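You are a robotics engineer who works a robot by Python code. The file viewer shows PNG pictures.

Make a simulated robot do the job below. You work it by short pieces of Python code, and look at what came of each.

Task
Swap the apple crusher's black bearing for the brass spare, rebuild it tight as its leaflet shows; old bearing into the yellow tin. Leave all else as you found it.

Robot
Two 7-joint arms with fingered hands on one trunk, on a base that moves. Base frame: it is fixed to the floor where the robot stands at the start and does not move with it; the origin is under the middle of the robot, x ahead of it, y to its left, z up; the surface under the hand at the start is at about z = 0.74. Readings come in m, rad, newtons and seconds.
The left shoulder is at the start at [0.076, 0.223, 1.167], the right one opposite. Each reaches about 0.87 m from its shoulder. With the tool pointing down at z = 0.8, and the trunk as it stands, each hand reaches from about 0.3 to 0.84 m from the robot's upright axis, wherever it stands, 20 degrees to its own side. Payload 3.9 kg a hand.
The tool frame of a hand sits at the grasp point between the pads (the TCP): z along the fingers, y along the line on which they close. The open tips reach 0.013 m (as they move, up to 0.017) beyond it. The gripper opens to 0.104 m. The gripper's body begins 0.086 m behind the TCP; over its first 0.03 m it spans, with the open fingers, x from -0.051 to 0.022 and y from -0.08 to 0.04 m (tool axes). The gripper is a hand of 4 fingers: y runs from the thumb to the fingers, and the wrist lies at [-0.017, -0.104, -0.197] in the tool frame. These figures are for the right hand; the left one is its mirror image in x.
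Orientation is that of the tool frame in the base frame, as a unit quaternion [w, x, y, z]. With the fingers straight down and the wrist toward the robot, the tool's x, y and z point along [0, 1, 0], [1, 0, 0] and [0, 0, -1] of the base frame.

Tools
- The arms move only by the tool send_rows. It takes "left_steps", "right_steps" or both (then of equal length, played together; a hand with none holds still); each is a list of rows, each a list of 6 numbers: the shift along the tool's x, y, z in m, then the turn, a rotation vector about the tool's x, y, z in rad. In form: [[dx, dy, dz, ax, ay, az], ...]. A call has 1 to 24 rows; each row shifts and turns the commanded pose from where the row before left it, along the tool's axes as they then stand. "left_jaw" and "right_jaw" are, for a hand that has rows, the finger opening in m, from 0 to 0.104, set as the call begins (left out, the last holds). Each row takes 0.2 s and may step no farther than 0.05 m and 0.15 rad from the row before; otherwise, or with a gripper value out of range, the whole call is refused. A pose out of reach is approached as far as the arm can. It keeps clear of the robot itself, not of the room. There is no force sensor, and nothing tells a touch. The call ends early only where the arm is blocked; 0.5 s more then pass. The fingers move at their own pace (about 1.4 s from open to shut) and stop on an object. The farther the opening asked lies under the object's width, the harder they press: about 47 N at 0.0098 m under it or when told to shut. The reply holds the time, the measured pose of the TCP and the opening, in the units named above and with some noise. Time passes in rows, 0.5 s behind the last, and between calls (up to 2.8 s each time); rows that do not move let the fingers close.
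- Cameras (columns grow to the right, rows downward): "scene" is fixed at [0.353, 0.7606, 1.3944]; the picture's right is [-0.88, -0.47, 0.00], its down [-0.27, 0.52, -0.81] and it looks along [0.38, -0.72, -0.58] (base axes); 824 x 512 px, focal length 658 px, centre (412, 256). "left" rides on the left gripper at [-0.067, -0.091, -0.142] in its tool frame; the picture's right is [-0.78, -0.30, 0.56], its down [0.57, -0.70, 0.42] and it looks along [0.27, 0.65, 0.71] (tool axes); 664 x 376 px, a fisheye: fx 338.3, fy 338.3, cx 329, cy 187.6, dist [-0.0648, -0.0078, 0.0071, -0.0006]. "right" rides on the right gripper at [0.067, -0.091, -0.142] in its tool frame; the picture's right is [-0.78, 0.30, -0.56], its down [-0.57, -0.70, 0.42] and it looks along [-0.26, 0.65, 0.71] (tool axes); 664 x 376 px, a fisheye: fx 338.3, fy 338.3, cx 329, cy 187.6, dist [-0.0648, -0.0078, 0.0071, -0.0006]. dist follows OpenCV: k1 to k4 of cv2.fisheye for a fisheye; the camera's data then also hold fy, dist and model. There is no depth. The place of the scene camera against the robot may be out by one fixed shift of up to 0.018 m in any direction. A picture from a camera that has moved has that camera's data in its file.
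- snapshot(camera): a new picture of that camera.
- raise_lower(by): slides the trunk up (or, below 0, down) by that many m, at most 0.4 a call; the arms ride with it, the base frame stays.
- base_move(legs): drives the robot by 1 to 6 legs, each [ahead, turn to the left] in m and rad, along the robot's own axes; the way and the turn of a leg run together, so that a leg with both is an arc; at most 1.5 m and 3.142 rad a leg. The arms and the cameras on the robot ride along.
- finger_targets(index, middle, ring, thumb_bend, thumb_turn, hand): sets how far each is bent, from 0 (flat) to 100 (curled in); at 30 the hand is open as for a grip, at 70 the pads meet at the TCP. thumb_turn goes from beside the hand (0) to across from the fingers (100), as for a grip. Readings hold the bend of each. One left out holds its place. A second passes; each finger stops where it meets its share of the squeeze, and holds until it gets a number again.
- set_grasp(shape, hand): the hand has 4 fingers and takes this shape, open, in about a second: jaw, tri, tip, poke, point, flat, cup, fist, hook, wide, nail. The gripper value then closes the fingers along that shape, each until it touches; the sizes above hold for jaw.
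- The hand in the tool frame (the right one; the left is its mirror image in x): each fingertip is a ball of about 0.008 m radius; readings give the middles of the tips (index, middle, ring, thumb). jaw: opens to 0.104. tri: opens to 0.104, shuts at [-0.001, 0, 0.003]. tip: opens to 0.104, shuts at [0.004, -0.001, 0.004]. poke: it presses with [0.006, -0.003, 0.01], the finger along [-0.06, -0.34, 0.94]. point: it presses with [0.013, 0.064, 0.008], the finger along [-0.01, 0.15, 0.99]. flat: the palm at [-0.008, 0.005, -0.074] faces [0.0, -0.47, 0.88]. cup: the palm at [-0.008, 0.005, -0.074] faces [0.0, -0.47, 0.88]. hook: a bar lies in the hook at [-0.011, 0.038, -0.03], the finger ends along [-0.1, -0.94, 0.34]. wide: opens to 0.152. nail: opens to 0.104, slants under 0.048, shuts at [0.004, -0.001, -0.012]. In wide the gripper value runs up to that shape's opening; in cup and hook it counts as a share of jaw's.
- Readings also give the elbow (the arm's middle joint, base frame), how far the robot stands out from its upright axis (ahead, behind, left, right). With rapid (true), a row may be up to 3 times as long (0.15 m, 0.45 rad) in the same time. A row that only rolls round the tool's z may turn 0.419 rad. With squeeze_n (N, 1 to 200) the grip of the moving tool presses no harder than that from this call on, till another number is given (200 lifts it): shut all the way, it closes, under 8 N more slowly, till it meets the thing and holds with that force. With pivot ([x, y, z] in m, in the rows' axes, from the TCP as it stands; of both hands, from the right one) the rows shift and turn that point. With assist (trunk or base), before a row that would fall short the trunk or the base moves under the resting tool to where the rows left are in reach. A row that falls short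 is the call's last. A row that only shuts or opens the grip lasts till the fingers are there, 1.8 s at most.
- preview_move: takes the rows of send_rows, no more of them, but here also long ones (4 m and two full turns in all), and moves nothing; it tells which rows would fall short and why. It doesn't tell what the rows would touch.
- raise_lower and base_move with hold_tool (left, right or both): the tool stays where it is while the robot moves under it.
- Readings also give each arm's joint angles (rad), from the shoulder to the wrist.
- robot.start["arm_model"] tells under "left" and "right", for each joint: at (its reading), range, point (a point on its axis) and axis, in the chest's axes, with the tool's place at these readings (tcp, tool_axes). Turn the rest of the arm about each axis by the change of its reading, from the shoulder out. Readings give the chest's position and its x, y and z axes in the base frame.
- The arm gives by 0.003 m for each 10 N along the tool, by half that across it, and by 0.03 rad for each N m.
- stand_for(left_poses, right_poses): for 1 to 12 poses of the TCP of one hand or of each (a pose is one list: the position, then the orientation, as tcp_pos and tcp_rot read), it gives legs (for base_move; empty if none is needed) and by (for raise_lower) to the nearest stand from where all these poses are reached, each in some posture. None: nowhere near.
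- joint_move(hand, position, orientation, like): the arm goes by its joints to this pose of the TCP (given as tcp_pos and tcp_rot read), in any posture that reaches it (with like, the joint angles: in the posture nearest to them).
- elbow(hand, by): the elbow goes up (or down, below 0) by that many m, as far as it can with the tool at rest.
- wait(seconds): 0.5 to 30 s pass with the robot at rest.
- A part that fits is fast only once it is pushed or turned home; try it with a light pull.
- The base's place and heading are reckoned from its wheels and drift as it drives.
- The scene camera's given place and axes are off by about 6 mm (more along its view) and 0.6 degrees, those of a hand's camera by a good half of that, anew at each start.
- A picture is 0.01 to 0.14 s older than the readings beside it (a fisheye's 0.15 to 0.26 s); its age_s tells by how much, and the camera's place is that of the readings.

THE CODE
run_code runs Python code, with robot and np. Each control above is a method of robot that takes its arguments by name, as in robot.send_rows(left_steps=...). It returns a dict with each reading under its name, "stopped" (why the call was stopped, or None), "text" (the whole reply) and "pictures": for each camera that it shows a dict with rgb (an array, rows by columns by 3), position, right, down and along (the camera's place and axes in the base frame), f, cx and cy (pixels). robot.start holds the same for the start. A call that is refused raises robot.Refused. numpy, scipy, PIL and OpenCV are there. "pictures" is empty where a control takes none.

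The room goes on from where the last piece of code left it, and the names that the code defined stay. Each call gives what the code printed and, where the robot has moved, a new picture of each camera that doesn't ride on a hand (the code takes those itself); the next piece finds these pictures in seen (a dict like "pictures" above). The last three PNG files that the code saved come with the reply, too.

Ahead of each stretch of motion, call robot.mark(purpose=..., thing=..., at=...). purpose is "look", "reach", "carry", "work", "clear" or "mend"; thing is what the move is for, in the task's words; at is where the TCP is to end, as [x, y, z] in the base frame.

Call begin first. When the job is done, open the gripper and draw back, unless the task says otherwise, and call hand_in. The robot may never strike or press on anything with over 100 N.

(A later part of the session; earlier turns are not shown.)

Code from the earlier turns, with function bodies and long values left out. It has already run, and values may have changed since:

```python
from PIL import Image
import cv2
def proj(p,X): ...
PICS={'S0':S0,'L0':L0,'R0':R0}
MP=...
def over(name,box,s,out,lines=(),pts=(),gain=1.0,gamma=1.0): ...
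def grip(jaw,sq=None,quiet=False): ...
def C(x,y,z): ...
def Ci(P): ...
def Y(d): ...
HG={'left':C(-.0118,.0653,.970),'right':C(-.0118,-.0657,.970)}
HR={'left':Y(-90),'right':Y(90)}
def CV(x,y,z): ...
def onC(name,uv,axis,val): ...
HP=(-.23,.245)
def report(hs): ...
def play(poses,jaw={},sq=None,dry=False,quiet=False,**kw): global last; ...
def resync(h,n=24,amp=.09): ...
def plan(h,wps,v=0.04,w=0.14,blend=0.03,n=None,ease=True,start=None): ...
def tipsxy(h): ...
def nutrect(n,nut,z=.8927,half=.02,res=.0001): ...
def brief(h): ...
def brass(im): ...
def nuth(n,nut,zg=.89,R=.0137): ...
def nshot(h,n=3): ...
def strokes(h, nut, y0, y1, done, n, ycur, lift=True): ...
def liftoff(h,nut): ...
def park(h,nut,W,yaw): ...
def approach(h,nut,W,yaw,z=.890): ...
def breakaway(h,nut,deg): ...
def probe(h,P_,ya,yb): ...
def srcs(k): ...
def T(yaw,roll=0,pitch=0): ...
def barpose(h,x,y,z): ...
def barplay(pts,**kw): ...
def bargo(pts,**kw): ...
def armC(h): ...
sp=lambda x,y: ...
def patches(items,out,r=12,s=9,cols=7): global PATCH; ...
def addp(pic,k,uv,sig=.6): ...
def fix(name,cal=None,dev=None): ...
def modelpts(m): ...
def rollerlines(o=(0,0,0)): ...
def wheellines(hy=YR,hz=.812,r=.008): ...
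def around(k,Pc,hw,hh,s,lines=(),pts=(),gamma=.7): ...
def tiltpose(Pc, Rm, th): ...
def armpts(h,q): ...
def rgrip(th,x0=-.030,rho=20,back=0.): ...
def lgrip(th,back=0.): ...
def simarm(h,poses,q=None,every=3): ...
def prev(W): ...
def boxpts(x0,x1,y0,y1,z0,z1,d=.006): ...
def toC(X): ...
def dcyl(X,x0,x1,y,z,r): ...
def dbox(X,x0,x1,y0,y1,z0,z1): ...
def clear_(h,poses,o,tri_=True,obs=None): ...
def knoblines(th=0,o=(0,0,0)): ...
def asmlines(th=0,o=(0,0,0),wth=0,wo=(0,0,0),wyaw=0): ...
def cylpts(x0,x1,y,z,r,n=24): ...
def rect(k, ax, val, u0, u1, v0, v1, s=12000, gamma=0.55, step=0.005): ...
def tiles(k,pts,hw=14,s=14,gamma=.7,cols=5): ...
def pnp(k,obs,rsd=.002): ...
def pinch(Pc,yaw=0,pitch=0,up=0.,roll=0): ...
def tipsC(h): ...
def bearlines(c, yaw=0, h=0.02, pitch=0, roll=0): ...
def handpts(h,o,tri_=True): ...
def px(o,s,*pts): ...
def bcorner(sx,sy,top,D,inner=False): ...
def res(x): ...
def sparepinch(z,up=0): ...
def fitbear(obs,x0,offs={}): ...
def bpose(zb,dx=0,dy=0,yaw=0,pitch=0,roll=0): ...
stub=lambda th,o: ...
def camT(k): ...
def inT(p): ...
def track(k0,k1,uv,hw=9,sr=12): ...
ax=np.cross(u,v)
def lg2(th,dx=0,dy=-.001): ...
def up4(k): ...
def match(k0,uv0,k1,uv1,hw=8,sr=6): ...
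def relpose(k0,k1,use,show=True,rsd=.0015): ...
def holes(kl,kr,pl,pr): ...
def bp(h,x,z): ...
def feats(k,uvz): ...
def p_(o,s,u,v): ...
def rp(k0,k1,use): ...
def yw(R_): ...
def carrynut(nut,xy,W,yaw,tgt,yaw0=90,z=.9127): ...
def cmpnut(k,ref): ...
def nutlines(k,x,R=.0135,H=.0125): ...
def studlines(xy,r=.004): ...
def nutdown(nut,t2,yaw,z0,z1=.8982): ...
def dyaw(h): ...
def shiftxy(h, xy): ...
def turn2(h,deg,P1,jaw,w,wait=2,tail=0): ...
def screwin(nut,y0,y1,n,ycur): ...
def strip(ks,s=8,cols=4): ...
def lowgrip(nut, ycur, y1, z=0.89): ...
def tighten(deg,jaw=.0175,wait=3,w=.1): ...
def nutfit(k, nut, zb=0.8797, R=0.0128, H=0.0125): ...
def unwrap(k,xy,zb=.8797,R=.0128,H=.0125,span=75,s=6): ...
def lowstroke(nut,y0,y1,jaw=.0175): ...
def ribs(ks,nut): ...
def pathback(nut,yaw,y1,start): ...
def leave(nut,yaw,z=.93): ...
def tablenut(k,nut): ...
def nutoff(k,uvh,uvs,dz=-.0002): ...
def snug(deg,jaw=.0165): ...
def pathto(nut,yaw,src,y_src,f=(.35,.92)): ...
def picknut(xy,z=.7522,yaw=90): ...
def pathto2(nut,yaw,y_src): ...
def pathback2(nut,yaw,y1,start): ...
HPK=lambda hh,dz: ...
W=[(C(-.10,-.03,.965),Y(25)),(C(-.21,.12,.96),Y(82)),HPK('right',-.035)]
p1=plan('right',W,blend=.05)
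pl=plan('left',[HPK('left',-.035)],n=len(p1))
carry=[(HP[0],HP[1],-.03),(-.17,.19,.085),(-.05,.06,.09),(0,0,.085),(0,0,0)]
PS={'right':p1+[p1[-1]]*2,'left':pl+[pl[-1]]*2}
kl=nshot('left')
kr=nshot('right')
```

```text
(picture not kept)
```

```python
offs=[(HP[0],HP[1],.02),(-.17,.19,.088),(-.05,.06,.092),(0,0,.088),(0,0,.064)]
W={hh:[(HG[hh]+CV(*o_),HR[hh]) for o_ in offs] for hh in('left','right')}
n=max(len(plan(hh,W[hh],v=.033,blend=.04)) for hh in W); PS={hh:plan(hh,W[hh],v=.033,blend=.04,n=n)+[(HG[hh]+CV(0,0,.062),HR[hh])]*3 for hh in W}
assert play(PS,dry=True)
play(PS)
kl=nshot('left'); kr=nshot('right'); print(kl,kr)
SLOT=[[C(x,s*y,.865) for x in np.linspace(-.052,.052,15)] for s in(-1,1) for y in(.060,.070)]
Image.fromarray(np.hstack([over(kl,(280,40,600,376),3,None,SLOT,gamma=.7),over(kr,(70,40,390,376),3,None,SLOT,gamma=.7)])).save('a.png')
```

```text
19 rows: ok
left t 1080.8 C [-0.0122  0.0656  1.032 ] err [-0.2 -1.  -0.7] fk [ 0.9 -1.4  2. ] deg [-0.11  0.12 -0.26] [-0.15  0.05 -0.26] open 0.0025 [71.0, 70.0, 70.0, 65.0, 100.0] q [1.178, 0.747, -0.796, 1.527, 1.784, -1.401, -0.738] cz 1.1945
right t 1080.8 C [-0.0122 -0.0654  1.032 ] err [ 1.3  1.2 -0.3] fk [0.7 0.5 2.3] deg [ 0.13  0.22 -0.04] [0.07 0.03 0.12] open 0.0018 [69.0, 70.0, 69.0, 68.0, 100.0] q [1.299, 1.108, -1.077, 1.733, 1.997, -1.122, -0.649] cz 1.1945
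L278 R279
at 1081 s; pictures: scene, a.png
```

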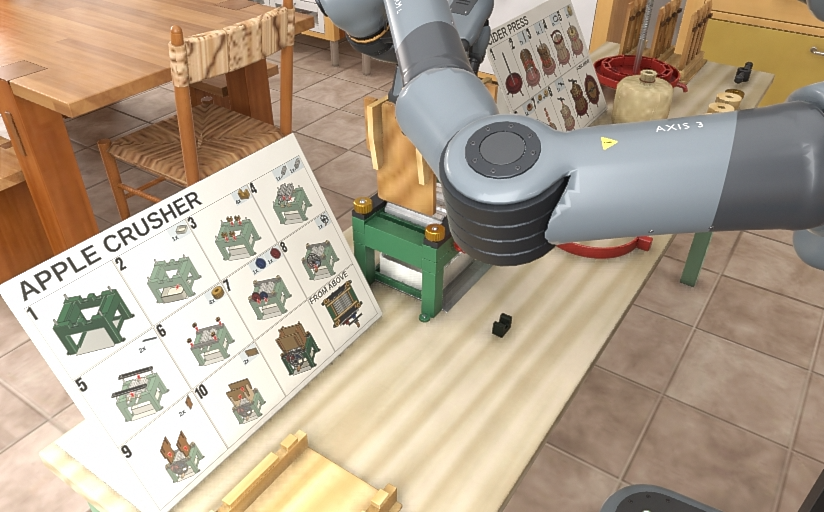

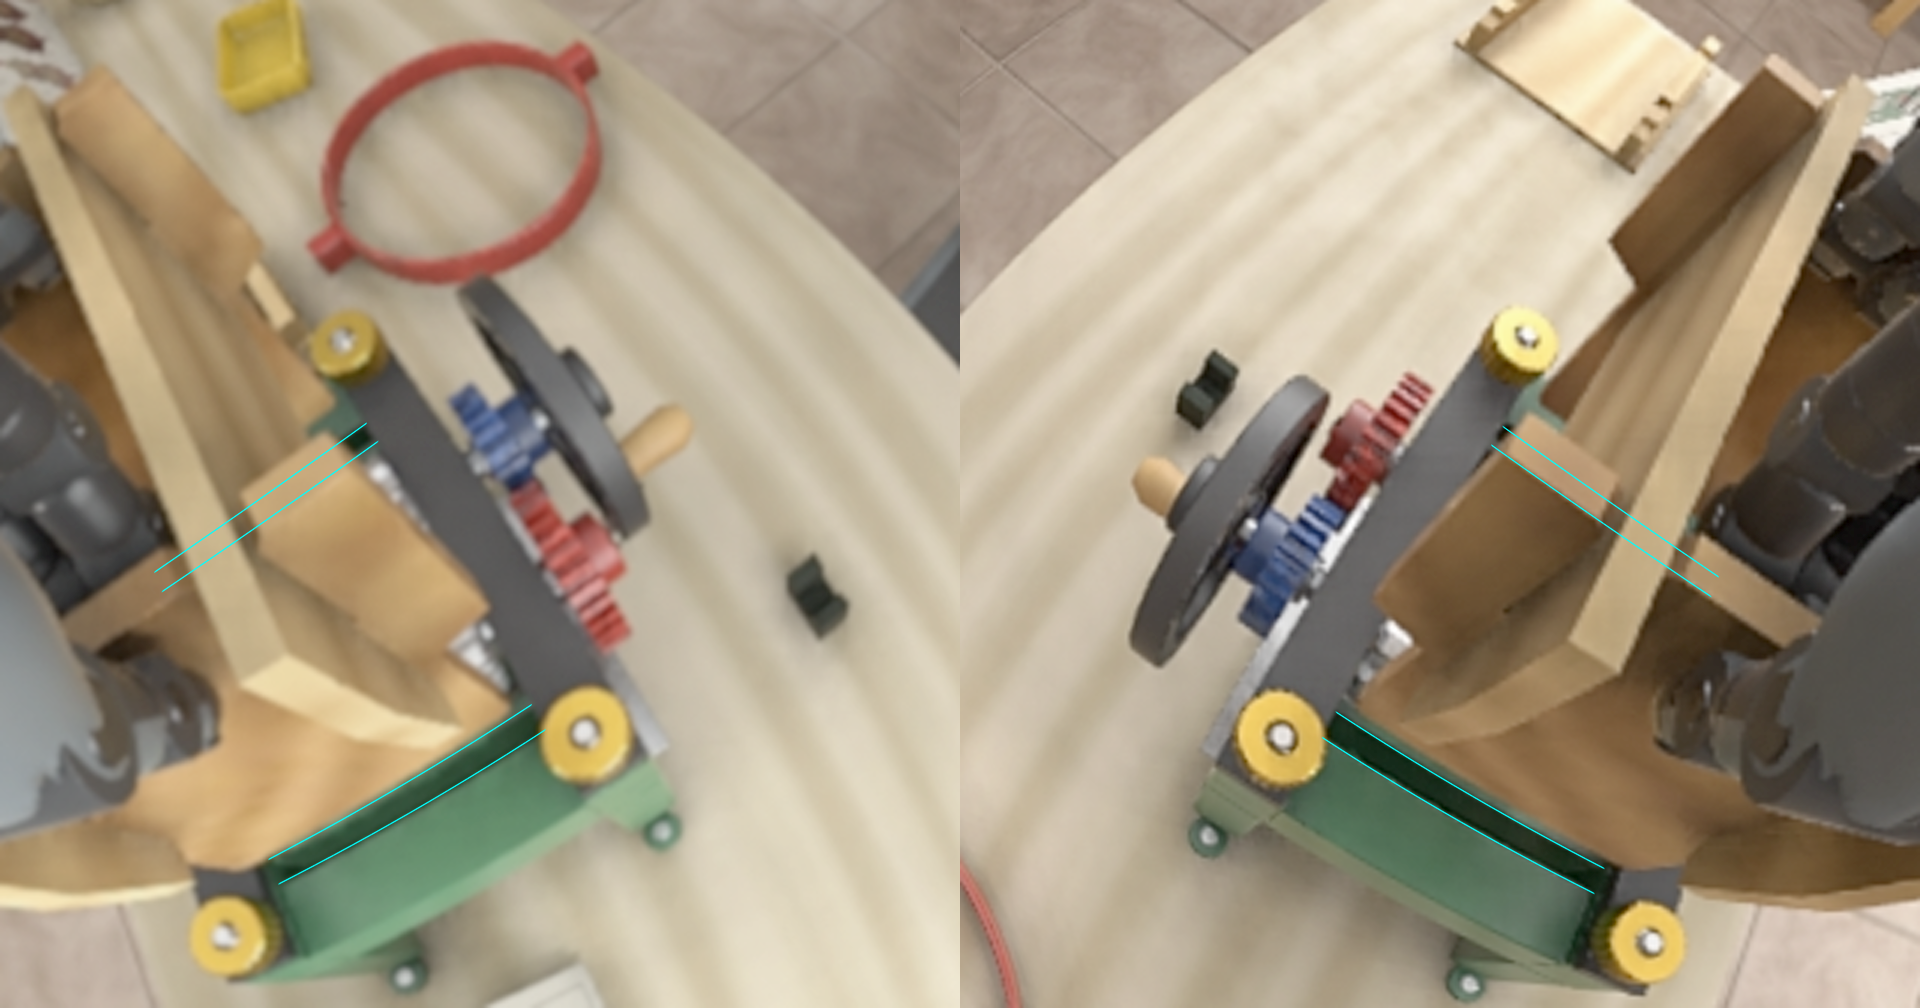

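```python
print({k_:np.round(Ci(v),4).tolist() for k_,v in modelpts(MP).items() if k_[0] in 'se' and not k_.startswith('stud')})
for k_,o_,pts in((kl,(280,40),[(507,715),(240,872)]),(kr,(70,40),[(1362-960,705),(1643-960,872)])):
    zb=Ci(PICS[k_]['tp'][0])[2]-.1325
    print(k_,Ci(PICS[k_]['tp'][0]).round(4),[onC(k_,u,2,zb).round(4) for u in px(o_,3,*pts)])
ims=[around(kl,C(-.05,.07,.88),40,40,12,SLOT,gamma=.6),around(kl,C(.05,.07,.88),40,40,12,SLOT,gamma=.6),around(kr,C(-.05,-.07,.88),40,40,12,SLOT,gamma=.6),around(kr,C(.05,-.07,.88),40,40,12,SLOT,gamma=.6)]
Image.fromarray(np.vstack([np.hstack(ims[:2]),np.hstack(ims[2:])])).save('a.png')
Image.fromarray(rect('R271',2,.865,-.11,.11,-.08,.08,s=8000)).save('b.png')
```

```text
{'sFL_o': [-0.0445, 0.0915, 0.9899], 'eFL_o': [-0.065, 0.0696, 0.9898], 'sFL_i': [-0.0361, 0.0915, 0.9899], 'eFL_i': [-0.065, 0.0614, 0.9898], 'sFR_o': [-0.0445, -0.0919, 0.9899], 'eFR_o': [-0.065, -0.0699, 0.9898], 'sFR_i': [-0.0361, -0.0919, 0.9899], 'eFR_i': [-0.065, -0.0618, 0.9898], 'sBL_o': [0.0439, 0.0915, 0.9899], 'eBL_o': [0.0644, 0.0696, 0.9898], 'sBL_i': [0.0354, 0.0915, 0.9899], 'eBL_i': [0.0644, 0.0614, 0.9898], 'sBR_o': [0.0439, -0.0919, 0.9899], 'eBR_o': [0.0644, -0.0699, 0.9898], 'sBR_i': [0.0354, -0.0919, 0.9899], 'eBR_i': [0.0644, -0.0618, 0.9898]}
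L278 [-0.0114  0.0645  1.0331] [array([-0.0479,  0.0697,  0.9006]), array([0.0473, 0.0705, 0.9006])]
R279 [-0.0113 -0.0644  1.0334] [array([-0.0494, -0.0647,  0.9009]), array([ 0.0496, -0.066 ,  0.9009])]
at 1081 s; pictures: a.png, b.png
```

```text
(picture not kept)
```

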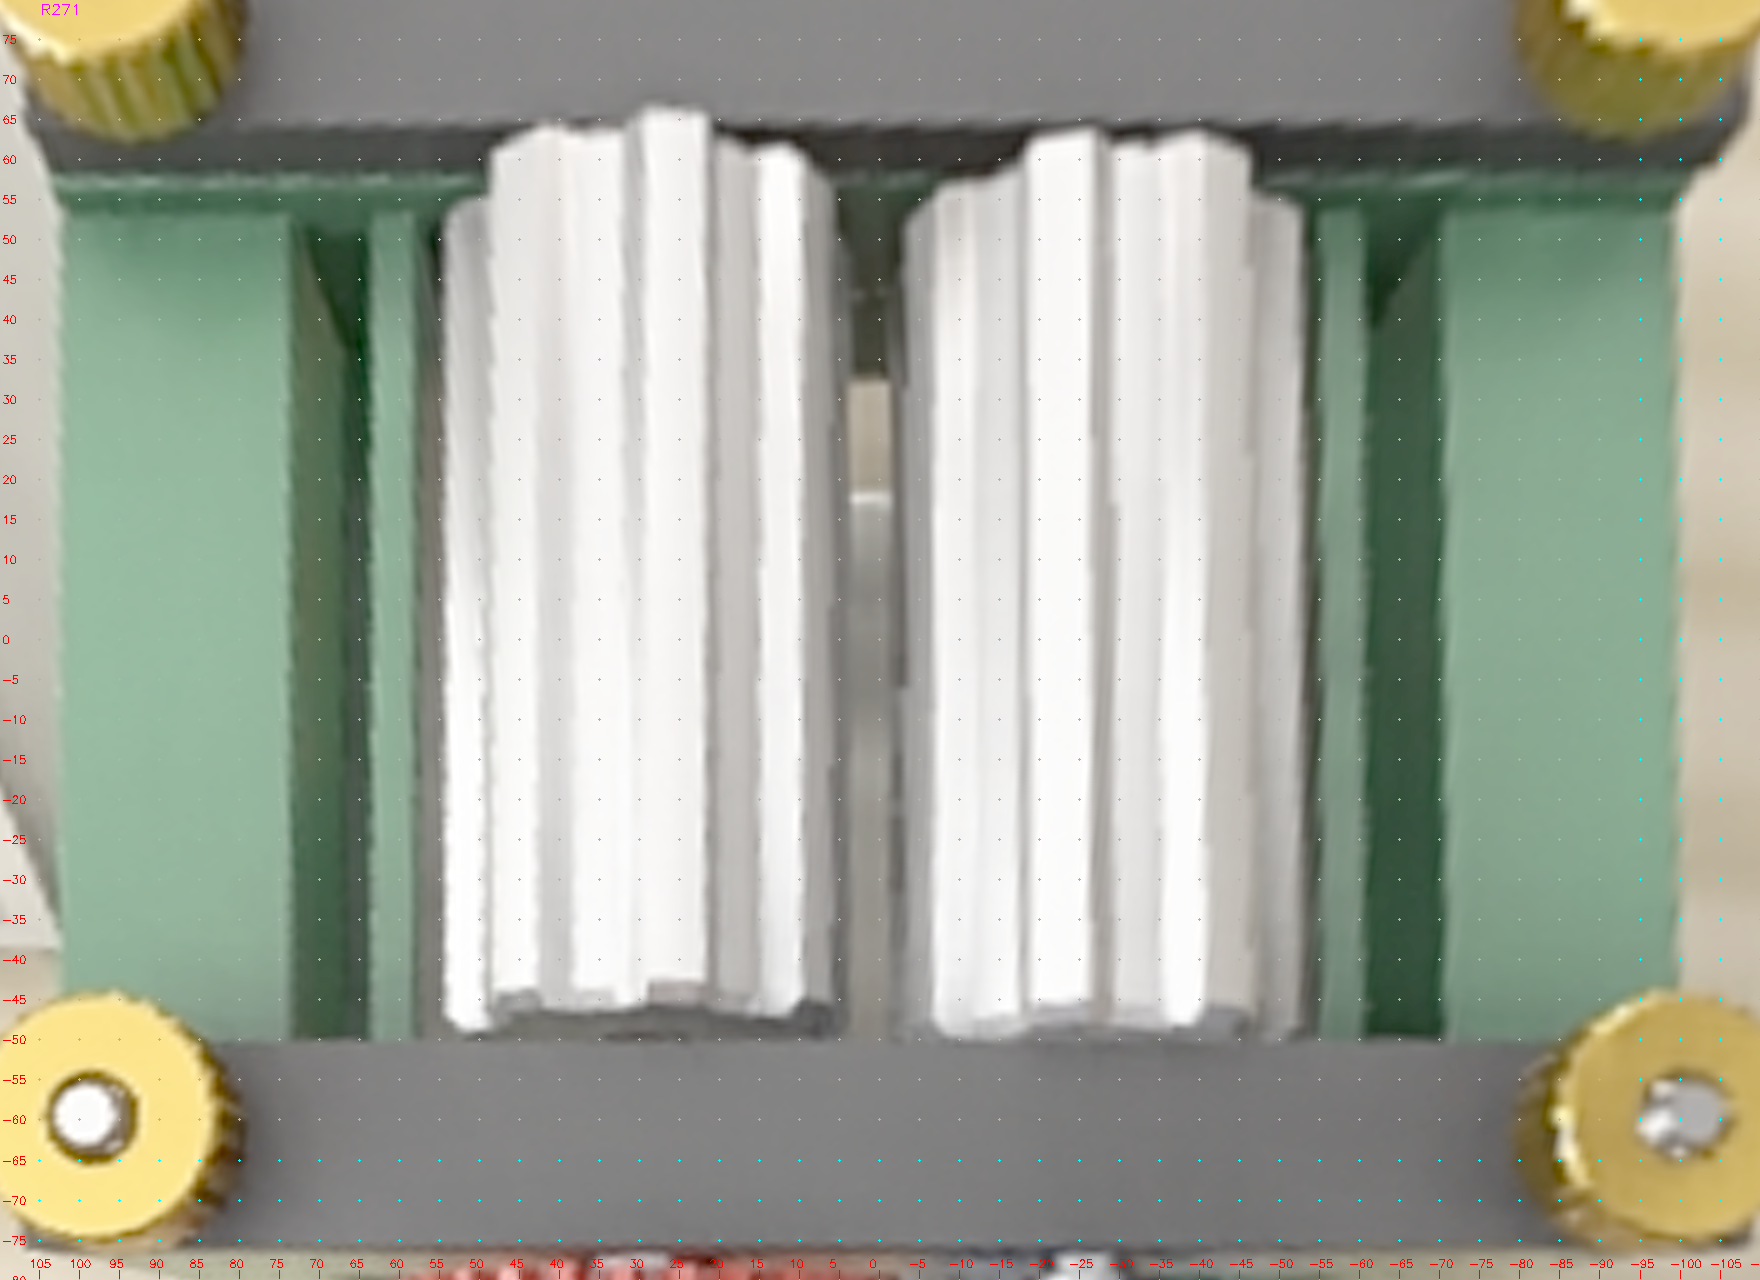

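```python
HO={'left':np.array([-.0003,-.0005]),'right':np.array([-.0005,-.001])}
def hp(hh,dz): return (HG[hh]+CV(*HO[hh],dz),HR[hh])
play({hh:[hp(hh,dz) for dz in(.058,.050,.041,.035,.033,.033,.033)] for hh in('left','right')})
kl=nshot('left'); kr=nshot('right'); print(kl,kr)
ims=[around(kl,C(-.045,.07,.87),40,40,12,SLOT,gamma=.6),around(kl,C(.045,.07,.87),40,40,12,SLOT,gamma=.6),around(kr,C(-.045,-.07,.87),40,40,12,SLOT,gamma=.6),around(kr,C(.045,-.07,.87),40,40,12,SLOT,gamma=.6)]
Image.fromarray(np.vstack([np.hstack(ims[:2]),np.hstack(ims[2:])])).save('a.png')
```

```text
left t 1082.5 C [-0.0125  0.0651  1.003 ] err [-0.4 -1.8 -1.3] fk [-0.2 -1.5  2.1] deg [-0.1   0.23 -0.38] [-0.07 -0.03 -0.41] open 0.0025 [71.0, 70.0, 70.0, 65.0, 100.0] q [1.145, 0.747, -0.833, 1.536, 1.768, -1.354, -0.763] cz 1.1941
right t 1082.5 C [-0.0127 -0.0664  1.003 ] err [-0.8  0.5  0.2] fk [-0.8 -0.3  1.9] deg [0.13 0.22 0.08] [0.08 0.01 0.14] open 0.0018 [69.0, 70.0, 69.0, 68.0, 100.0] q [1.251, 1.103, -1.094, 1.747, 1.965, -1.079, -0.667] cz 1.1941
L280 R281
at 1082 s; pictures: scene, a.png
```

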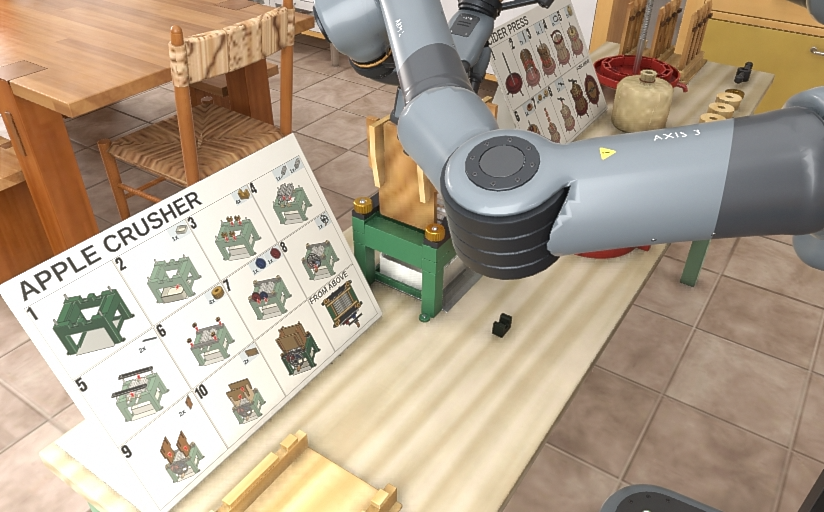

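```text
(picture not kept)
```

```python
HO={'left':np.array([-.0002,.0006]),'right':np.array([-.0002,0.])}
play({hh:[hp(hh,dz) for dz in(.0325,.031,.029,.027,.025,.023,.022,.022,.022)] for hh in('left','right')})
kl=nshot('left'); kr=nshot('right'); print(kl,kr)
ims=[around(kl,C(-.045,.07,.87),40,40,12,SLOT,gamma=.6),around(kl,C(.045,.07,.87),40,40,12,SLOT,gamma=.6),around(kr,C(-.045,-.07,.87),40,40,12,SLOT,gamma=.6),around(kr,C(.045,-.07,.87),40,40,12,SLOT,gamma=.6)]
Image.fromarray(np.vstack([np.hstack(ims[:2]),np.hstack(ims[2:])])).save('a.png')
```

```text
left t 1084.3 C [-0.0124  0.0662  0.992 ] err [-0.6 -0.4  5.5] fk [ 0.8 -0.8  4.7] deg [-0.25 -0.33 -0.26] [-0.28 -0.35 -0.19] open 0.0027 [71.0, 70.0, 70.0, 65.0, 100.0] q [1.131, 0.749, -0.833, 1.539, 1.759, -1.342, -0.771] cz 1.1918
right t 1084.3 C [-0.0124 -0.0654  0.992 ] err [-0.4  0.4  6.5] fk [1.7 1.  5.3] deg [ 0.21 -0.47  0.19] [ 0.14 -0.4   0.1 ] open 0.0021 [70.0, 70.0, 69.0, 68.0, 100.0] q [1.243, 1.091, -1.096, 1.74, 1.95, -1.068, -0.67] cz 1.1918
L282 R283
at 1084 s; pictures: scene, a.png
```

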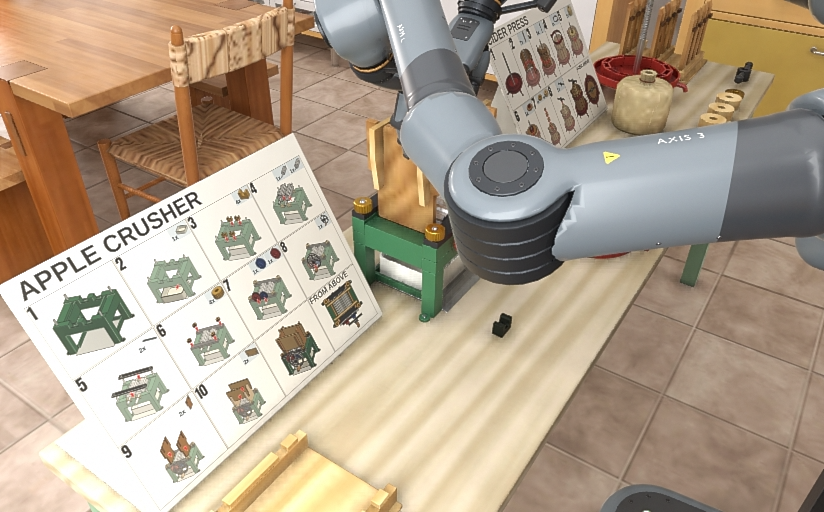

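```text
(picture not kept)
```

```python
HO={'left':np.array([-.0004,-.0007]),'right':np.array([-.0006,-.0013])}
play({hh:[hp(hh,dz) for dz in(.0255,.0265,.0262,.0255,.024,.0225,.0215,.0215,.0215)] for hh in('left','right')})
kl=nshot('left'); kr=nshot('right'); print(kl,kr)
ims=[around(kl,C(-.045,.07,.87),40,40,12,SLOT,gamma=.6),around(kl,C(.045,.07,.87),40,40,12,SLOT,gamma=.6),around(kr,C(-.045,-.07,.87),40,40,12,SLOT,gamma=.6),around(kr,C(.045,-.07,.87),40,40,12,SLOT,gamma=.6)]
Image.fromarray(np.vstack([np.hstack(ims[:2]),np.hstack(ims[2:])])).save('a.png')
```

```text
left t 1086.2 C [-0.0126  0.0649  0.9915] err [-0.9 -1.3  5.8] fk [ 1.6 -1.2  4.6] deg [-0.02 -0.34 -0.26] [-0.11 -0.28 -0.15] open 0.0033 [71.0, 70.0, 71.0, 65.0, 100.0] q [1.133, 0.742, -0.834, 1.534, 1.754, -1.344, -0.768] cz 1.1918
right t 1086.2 C [-0.0128 -0.0667  0.9915] err [-1.1 -0.1  6.1] fk [1.9 1.  4.6] deg [ 0.09 -0.58 -0.04] [ 0.14 -0.5   0.02] open 0.0022 [70.0, 70.0, 70.0, 68.0, 100.0] q [1.237, 1.094, -1.093, 1.744, 1.946, -1.066, -0.67] cz 1.1918
L284 R285
at 1086 s; pictures: scene, a.png
```

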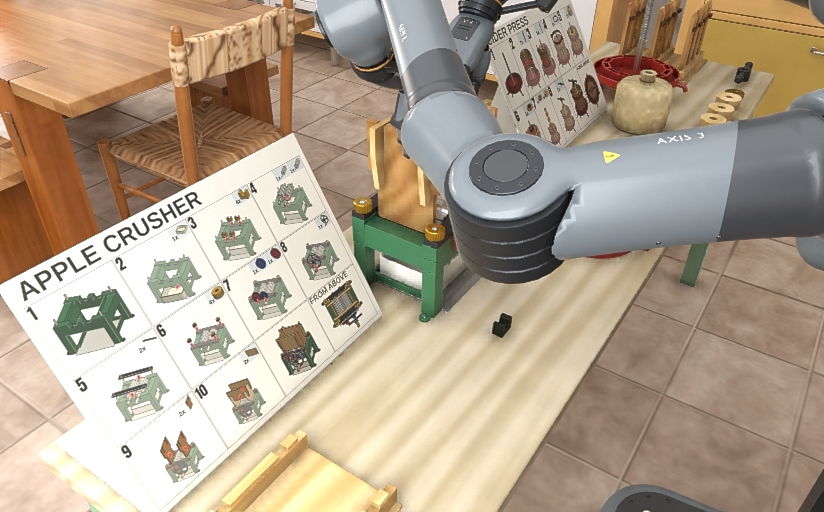

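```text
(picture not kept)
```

```python
import inspect
kl=nshot('left'); kr=nshot('right'); print(kl,kr)
from PIL import Image
Image.fromarray(np.vstack([fix(kl)['rgb'],fix(kr)['rgb']])).resize((1328,1504)).save('a.png')
def four(kl,kr,name='b.png'):
    ims=[around(k,C(x,y,.87),40,40,12,SLOT,gamma=.6) for k,y in((kl,.07),(kr,-.07)) for x in (-.045,.045)]
    Image.fromarray(np.vstack([np.hstack(ims[:2]),np.hstack(ims[2:])])).save(name)
four(kl,kr)
report(['left','right'])
```

```text
L286 R287
left t 1086.2 C [-0.0126  0.0649  0.9915] err [-0.9 -1.3  5.8] fk [ 1.6 -1.2  4.6] deg [-0.02 -0.34 -0.26] [-0.11 -0.28 -0.15] open 0.0033 [71.0, 70.0, 71.0, 65.0, 100.0] q [1.133, 0.742, -0.834, 1.534, 1.754, -1.344, -0.768] cz 1.1918
right t 1086.2 C [-0.0128 -0.0667  0.9915] err [-1.1 -0.1  6.1] fk [1.9 1.  4.6] deg [ 0.09 -0.58 -0.04] [ 0.14 -0.5   0.02] open 0.0022 [70.0, 70.0, 70.0, 68.0, 100.0] q [1.237, 1.094, -1.093, 1.744, 1.946, -1.066, -0.67] cz 1.1918
at 1086 s; pictures: a.png, b.png
```

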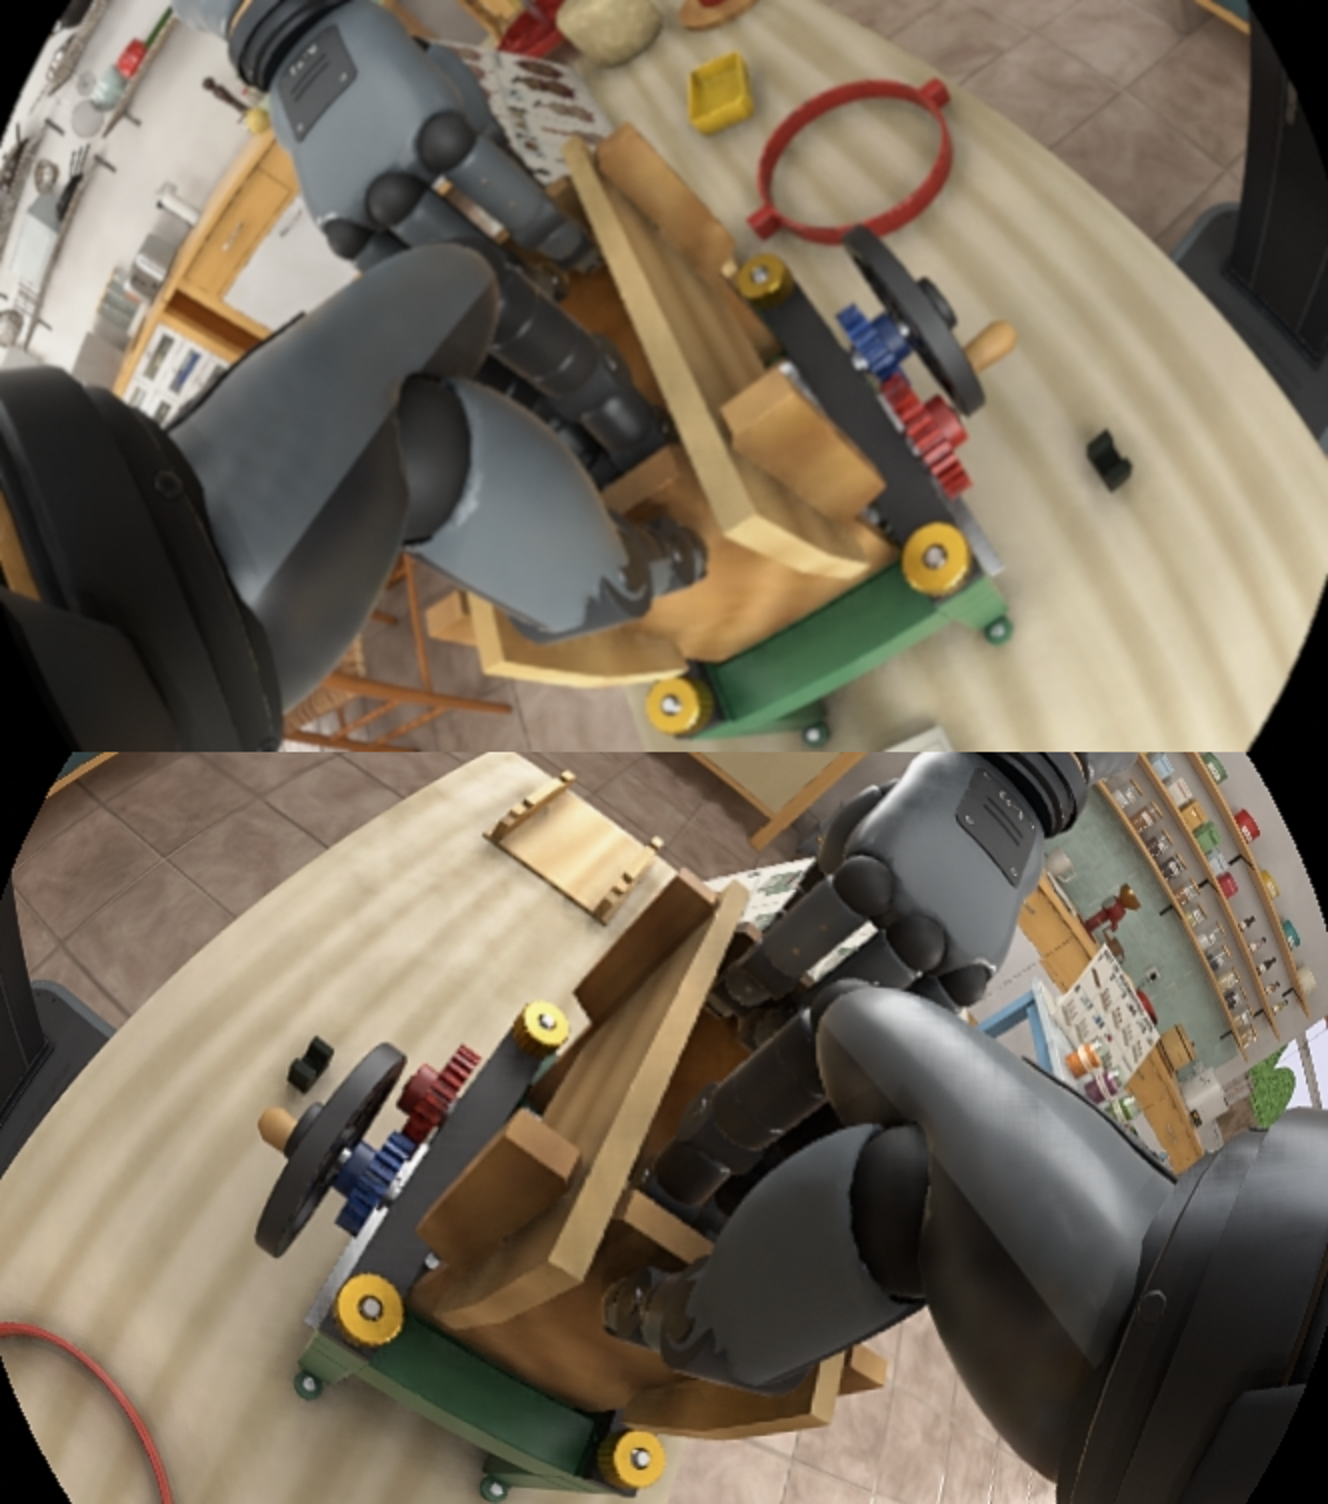

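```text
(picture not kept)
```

```python
four('L4','R4','a.png'); four('L5','R5','b.png'); four('L280','R281','c.png')
```

```text
at 1086 s; pictures: a.png, b.png, c.png
```

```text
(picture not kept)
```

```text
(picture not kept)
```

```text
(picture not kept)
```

```python
robot.mark(purpose='mend',thing='hopper',at=list(map(float,hp('right',0.0275)[0])))
HO={'left':np.array([-.0004,-.0005]),'right':np.array([-.0006,-.0011])}
play({hh:[hp(hh,d) for d in (0.0245,0.0275,0.0275,0.0275)] for hh in ('left','right')})
kl=nshot('left'); kr=nshot('right'); print(kl,kr); four(kl,kr,'a.png')
```

```text
left t 1087.1 C [-0.0126  0.0651  0.9975] err [-1.3 -1.1  0.2] fk [-0.8 -1.1  0.8] deg [-0.01 -0.23 -0.26] [-0.05 -0.14 -0.27] open 0.0028 [71.0, 70.0, 71.0, 65.0, 100.0] q [1.133, 0.747, -0.833, 1.543, 1.758, -1.347, -0.763] cz 1.1924
right t 1087.1 C [-0.0128 -0.0665  0.9975] err [-0.9 -0.6  0.6] fk [0.2 0.8 0.5] deg [ 0.1  -0.23  0.19] [ 0.02 -0.11  0.16] open 0.0021 [70.0, 70.0, 69.0, 68.0, 100.0] q [1.239, 1.094, -1.091, 1.744, 1.951, -1.075, -0.668] cz 1.1924
L288 R289
at 1087 s; pictures: scene, a.png
```

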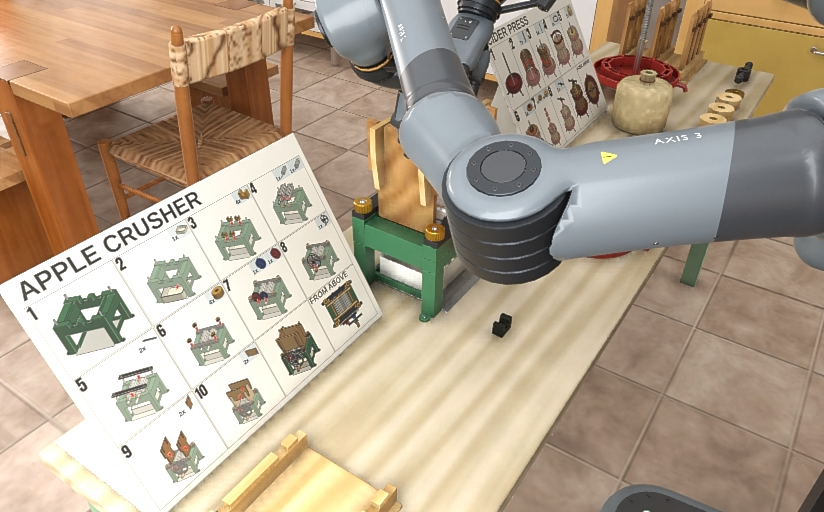

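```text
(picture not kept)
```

```python
HO={'left':np.array([-.0004,-.0015]),'right':np.array([-.0006,-.0028])}
robot.mark(purpose='carry',thing='hopper',at=list(map(float,hp('right',0.0)[0])))
play({hh:[hp(hh,d) for d in (0.0283,0.0283,0.0283)] for hh in ('left','right')})
kl=nshot('left'); kr=nshot('right'); print(kl,kr); four(kl,kr,'a.png')
```

```text
left t 1087.9 C [-0.0126  0.0641  0.9983] err [-0.3 -2.2 -0.7] fk [-0.8 -1.2 -0.3] deg [-0.11  0.01 -0.38] [-0.12 -0.05 -0.32] open 0.0026 [71.0, 70.0, 70.0, 65.0, 100.0] q [1.133, 0.744, -0.833, 1.541, 1.758, -1.347, -0.763] cz 1.1925
right t 1087.9 C [-0.0128 -0.0682  0.9983] err [ 0.6  0.7 -0.2] fk [ 0.4 -0.   0.5] deg [ 0.11 -0.12  0.19] [ 0.1  -0.17  0.18] open 0.0022 [70.0, 69.0, 69.0, 68.0, 100.0] q [1.236, 1.1, -1.087, 1.745, 1.955, -1.077, -0.674] cz 1.1925
L290 R291
at 1088 s; pictures: scene, a.png
```

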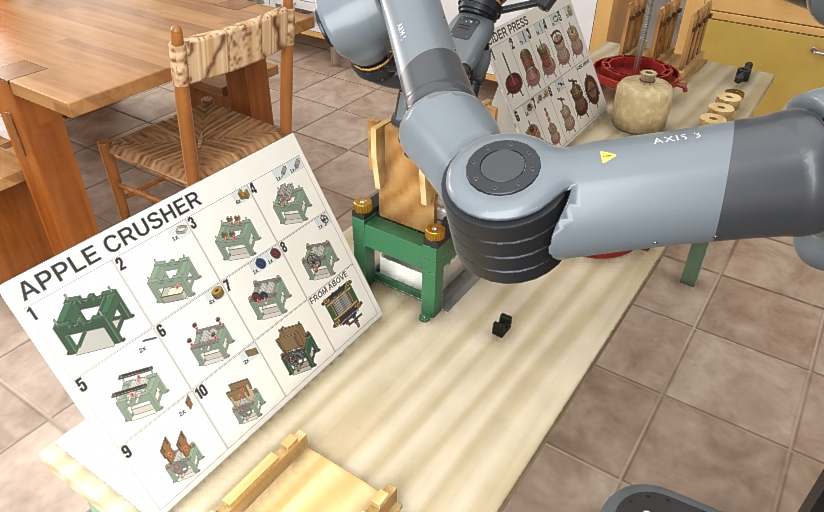

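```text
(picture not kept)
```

```python
from scipy.ndimage import map_coordinates
def prof(k,sg,x0,x1):
    c=fix(k); ys=np.arange(0.060,0.078,0.0001); xs=np.linspace(x0,x1,25)
    P=np.array([C(x,sg*y,.865) for y in ys for x in xs]); uv=proj(c,P)
    im=c['rgb'].astype(float)
    v=np.stack([map_coordinates(im[:,:,i],[uv[:,1],uv[:,0]],order=3) for i in range(3)],1).reshape(len(ys),len(xs),3).mean(1)
    return ys,v
import matplotlib; matplotlib.use('Agg'); import matplotlib.pyplot as plt
fig,ax=plt.subplots(2,2,figsize=(18,14))
for j,(sg,ks) in enumerate(((1,['L5','L280','L286','L288','L290']),(-1,['R5','R281','R287','R289','R291']))):
    for i,(x0,x1) in enumerate(((-.025,-.005),(.015,.04))):
        for k,col in zip(ks,'kbgrm'):
            ys,v=prof(k,sg,x0,x1); ax[j,i].plot(ys*1000,v[:,0],col,label=k); ax[j,i].plot(ys*1000,v[:,1],col+'--')
        ax[j,i].legend(); ax[j,i].grid(); ax[j,i].set_xticks(range(60,79))
plt.tight_layout(); plt.savefig('a.png',dpi=100); plt.close()
```

```text
Traceback (most recent call last):
  File "code242", line 8, in <module>
    import matplotlib; matplotlib.use('Agg'); import matplotlib.pyplot as plt
    ^^^^^^^^^^^^^^^^^
ModuleNotFoundError: No module named 'matplotlib'
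at 1088 s; pictures: none, as the robot has not moved
```

```python
cols=[(0,0,0),(0,0,255),(0,160,0),(255,0,0),(255,0,255)]
rows_=[]
for j,(sg,ks) in enumerate(((1,['L5','L280','L286','L288','L290']),(-1,['R5','R281','R287','R289','R291']))):
    r_=[]
    for i,(x0,x1) in enumerate(((-.025,-.005),(.015,.04))):
        im=np.full((700,900,3),255,np.uint8)
        for y in range(60,79):
            cv2.line(im,((y-60)*50,0),((y-60)*50,700),(220,220,220),1); cv2.putText(im,str(y),((y-60)*50+2,690),0,.5,(0,0,0),1)
        for n_,(k,col) in enumerate(zip(ks,cols)):
            ys,v=prof(k,sg,x0,x1); sc=3.2 if sg>0 else 6
            for ch,th in((0,2),(1,1)):
                cv2.polylines(im,[np.c_[(ys*1000-60)*50,670-v[:,ch]*sc].astype(np.int32)],False,col,th,cv2.LINE_AA)
            cv2.putText(im,k,(780,30+25*n_),0,.7,col,2)
        r_.append(im)
    rows_.append(np.hstack(r_))
Image.fromarray(np.vstack(rows_)).save('a.png')
```

```text
at 1088 s; pictures: a.png
```

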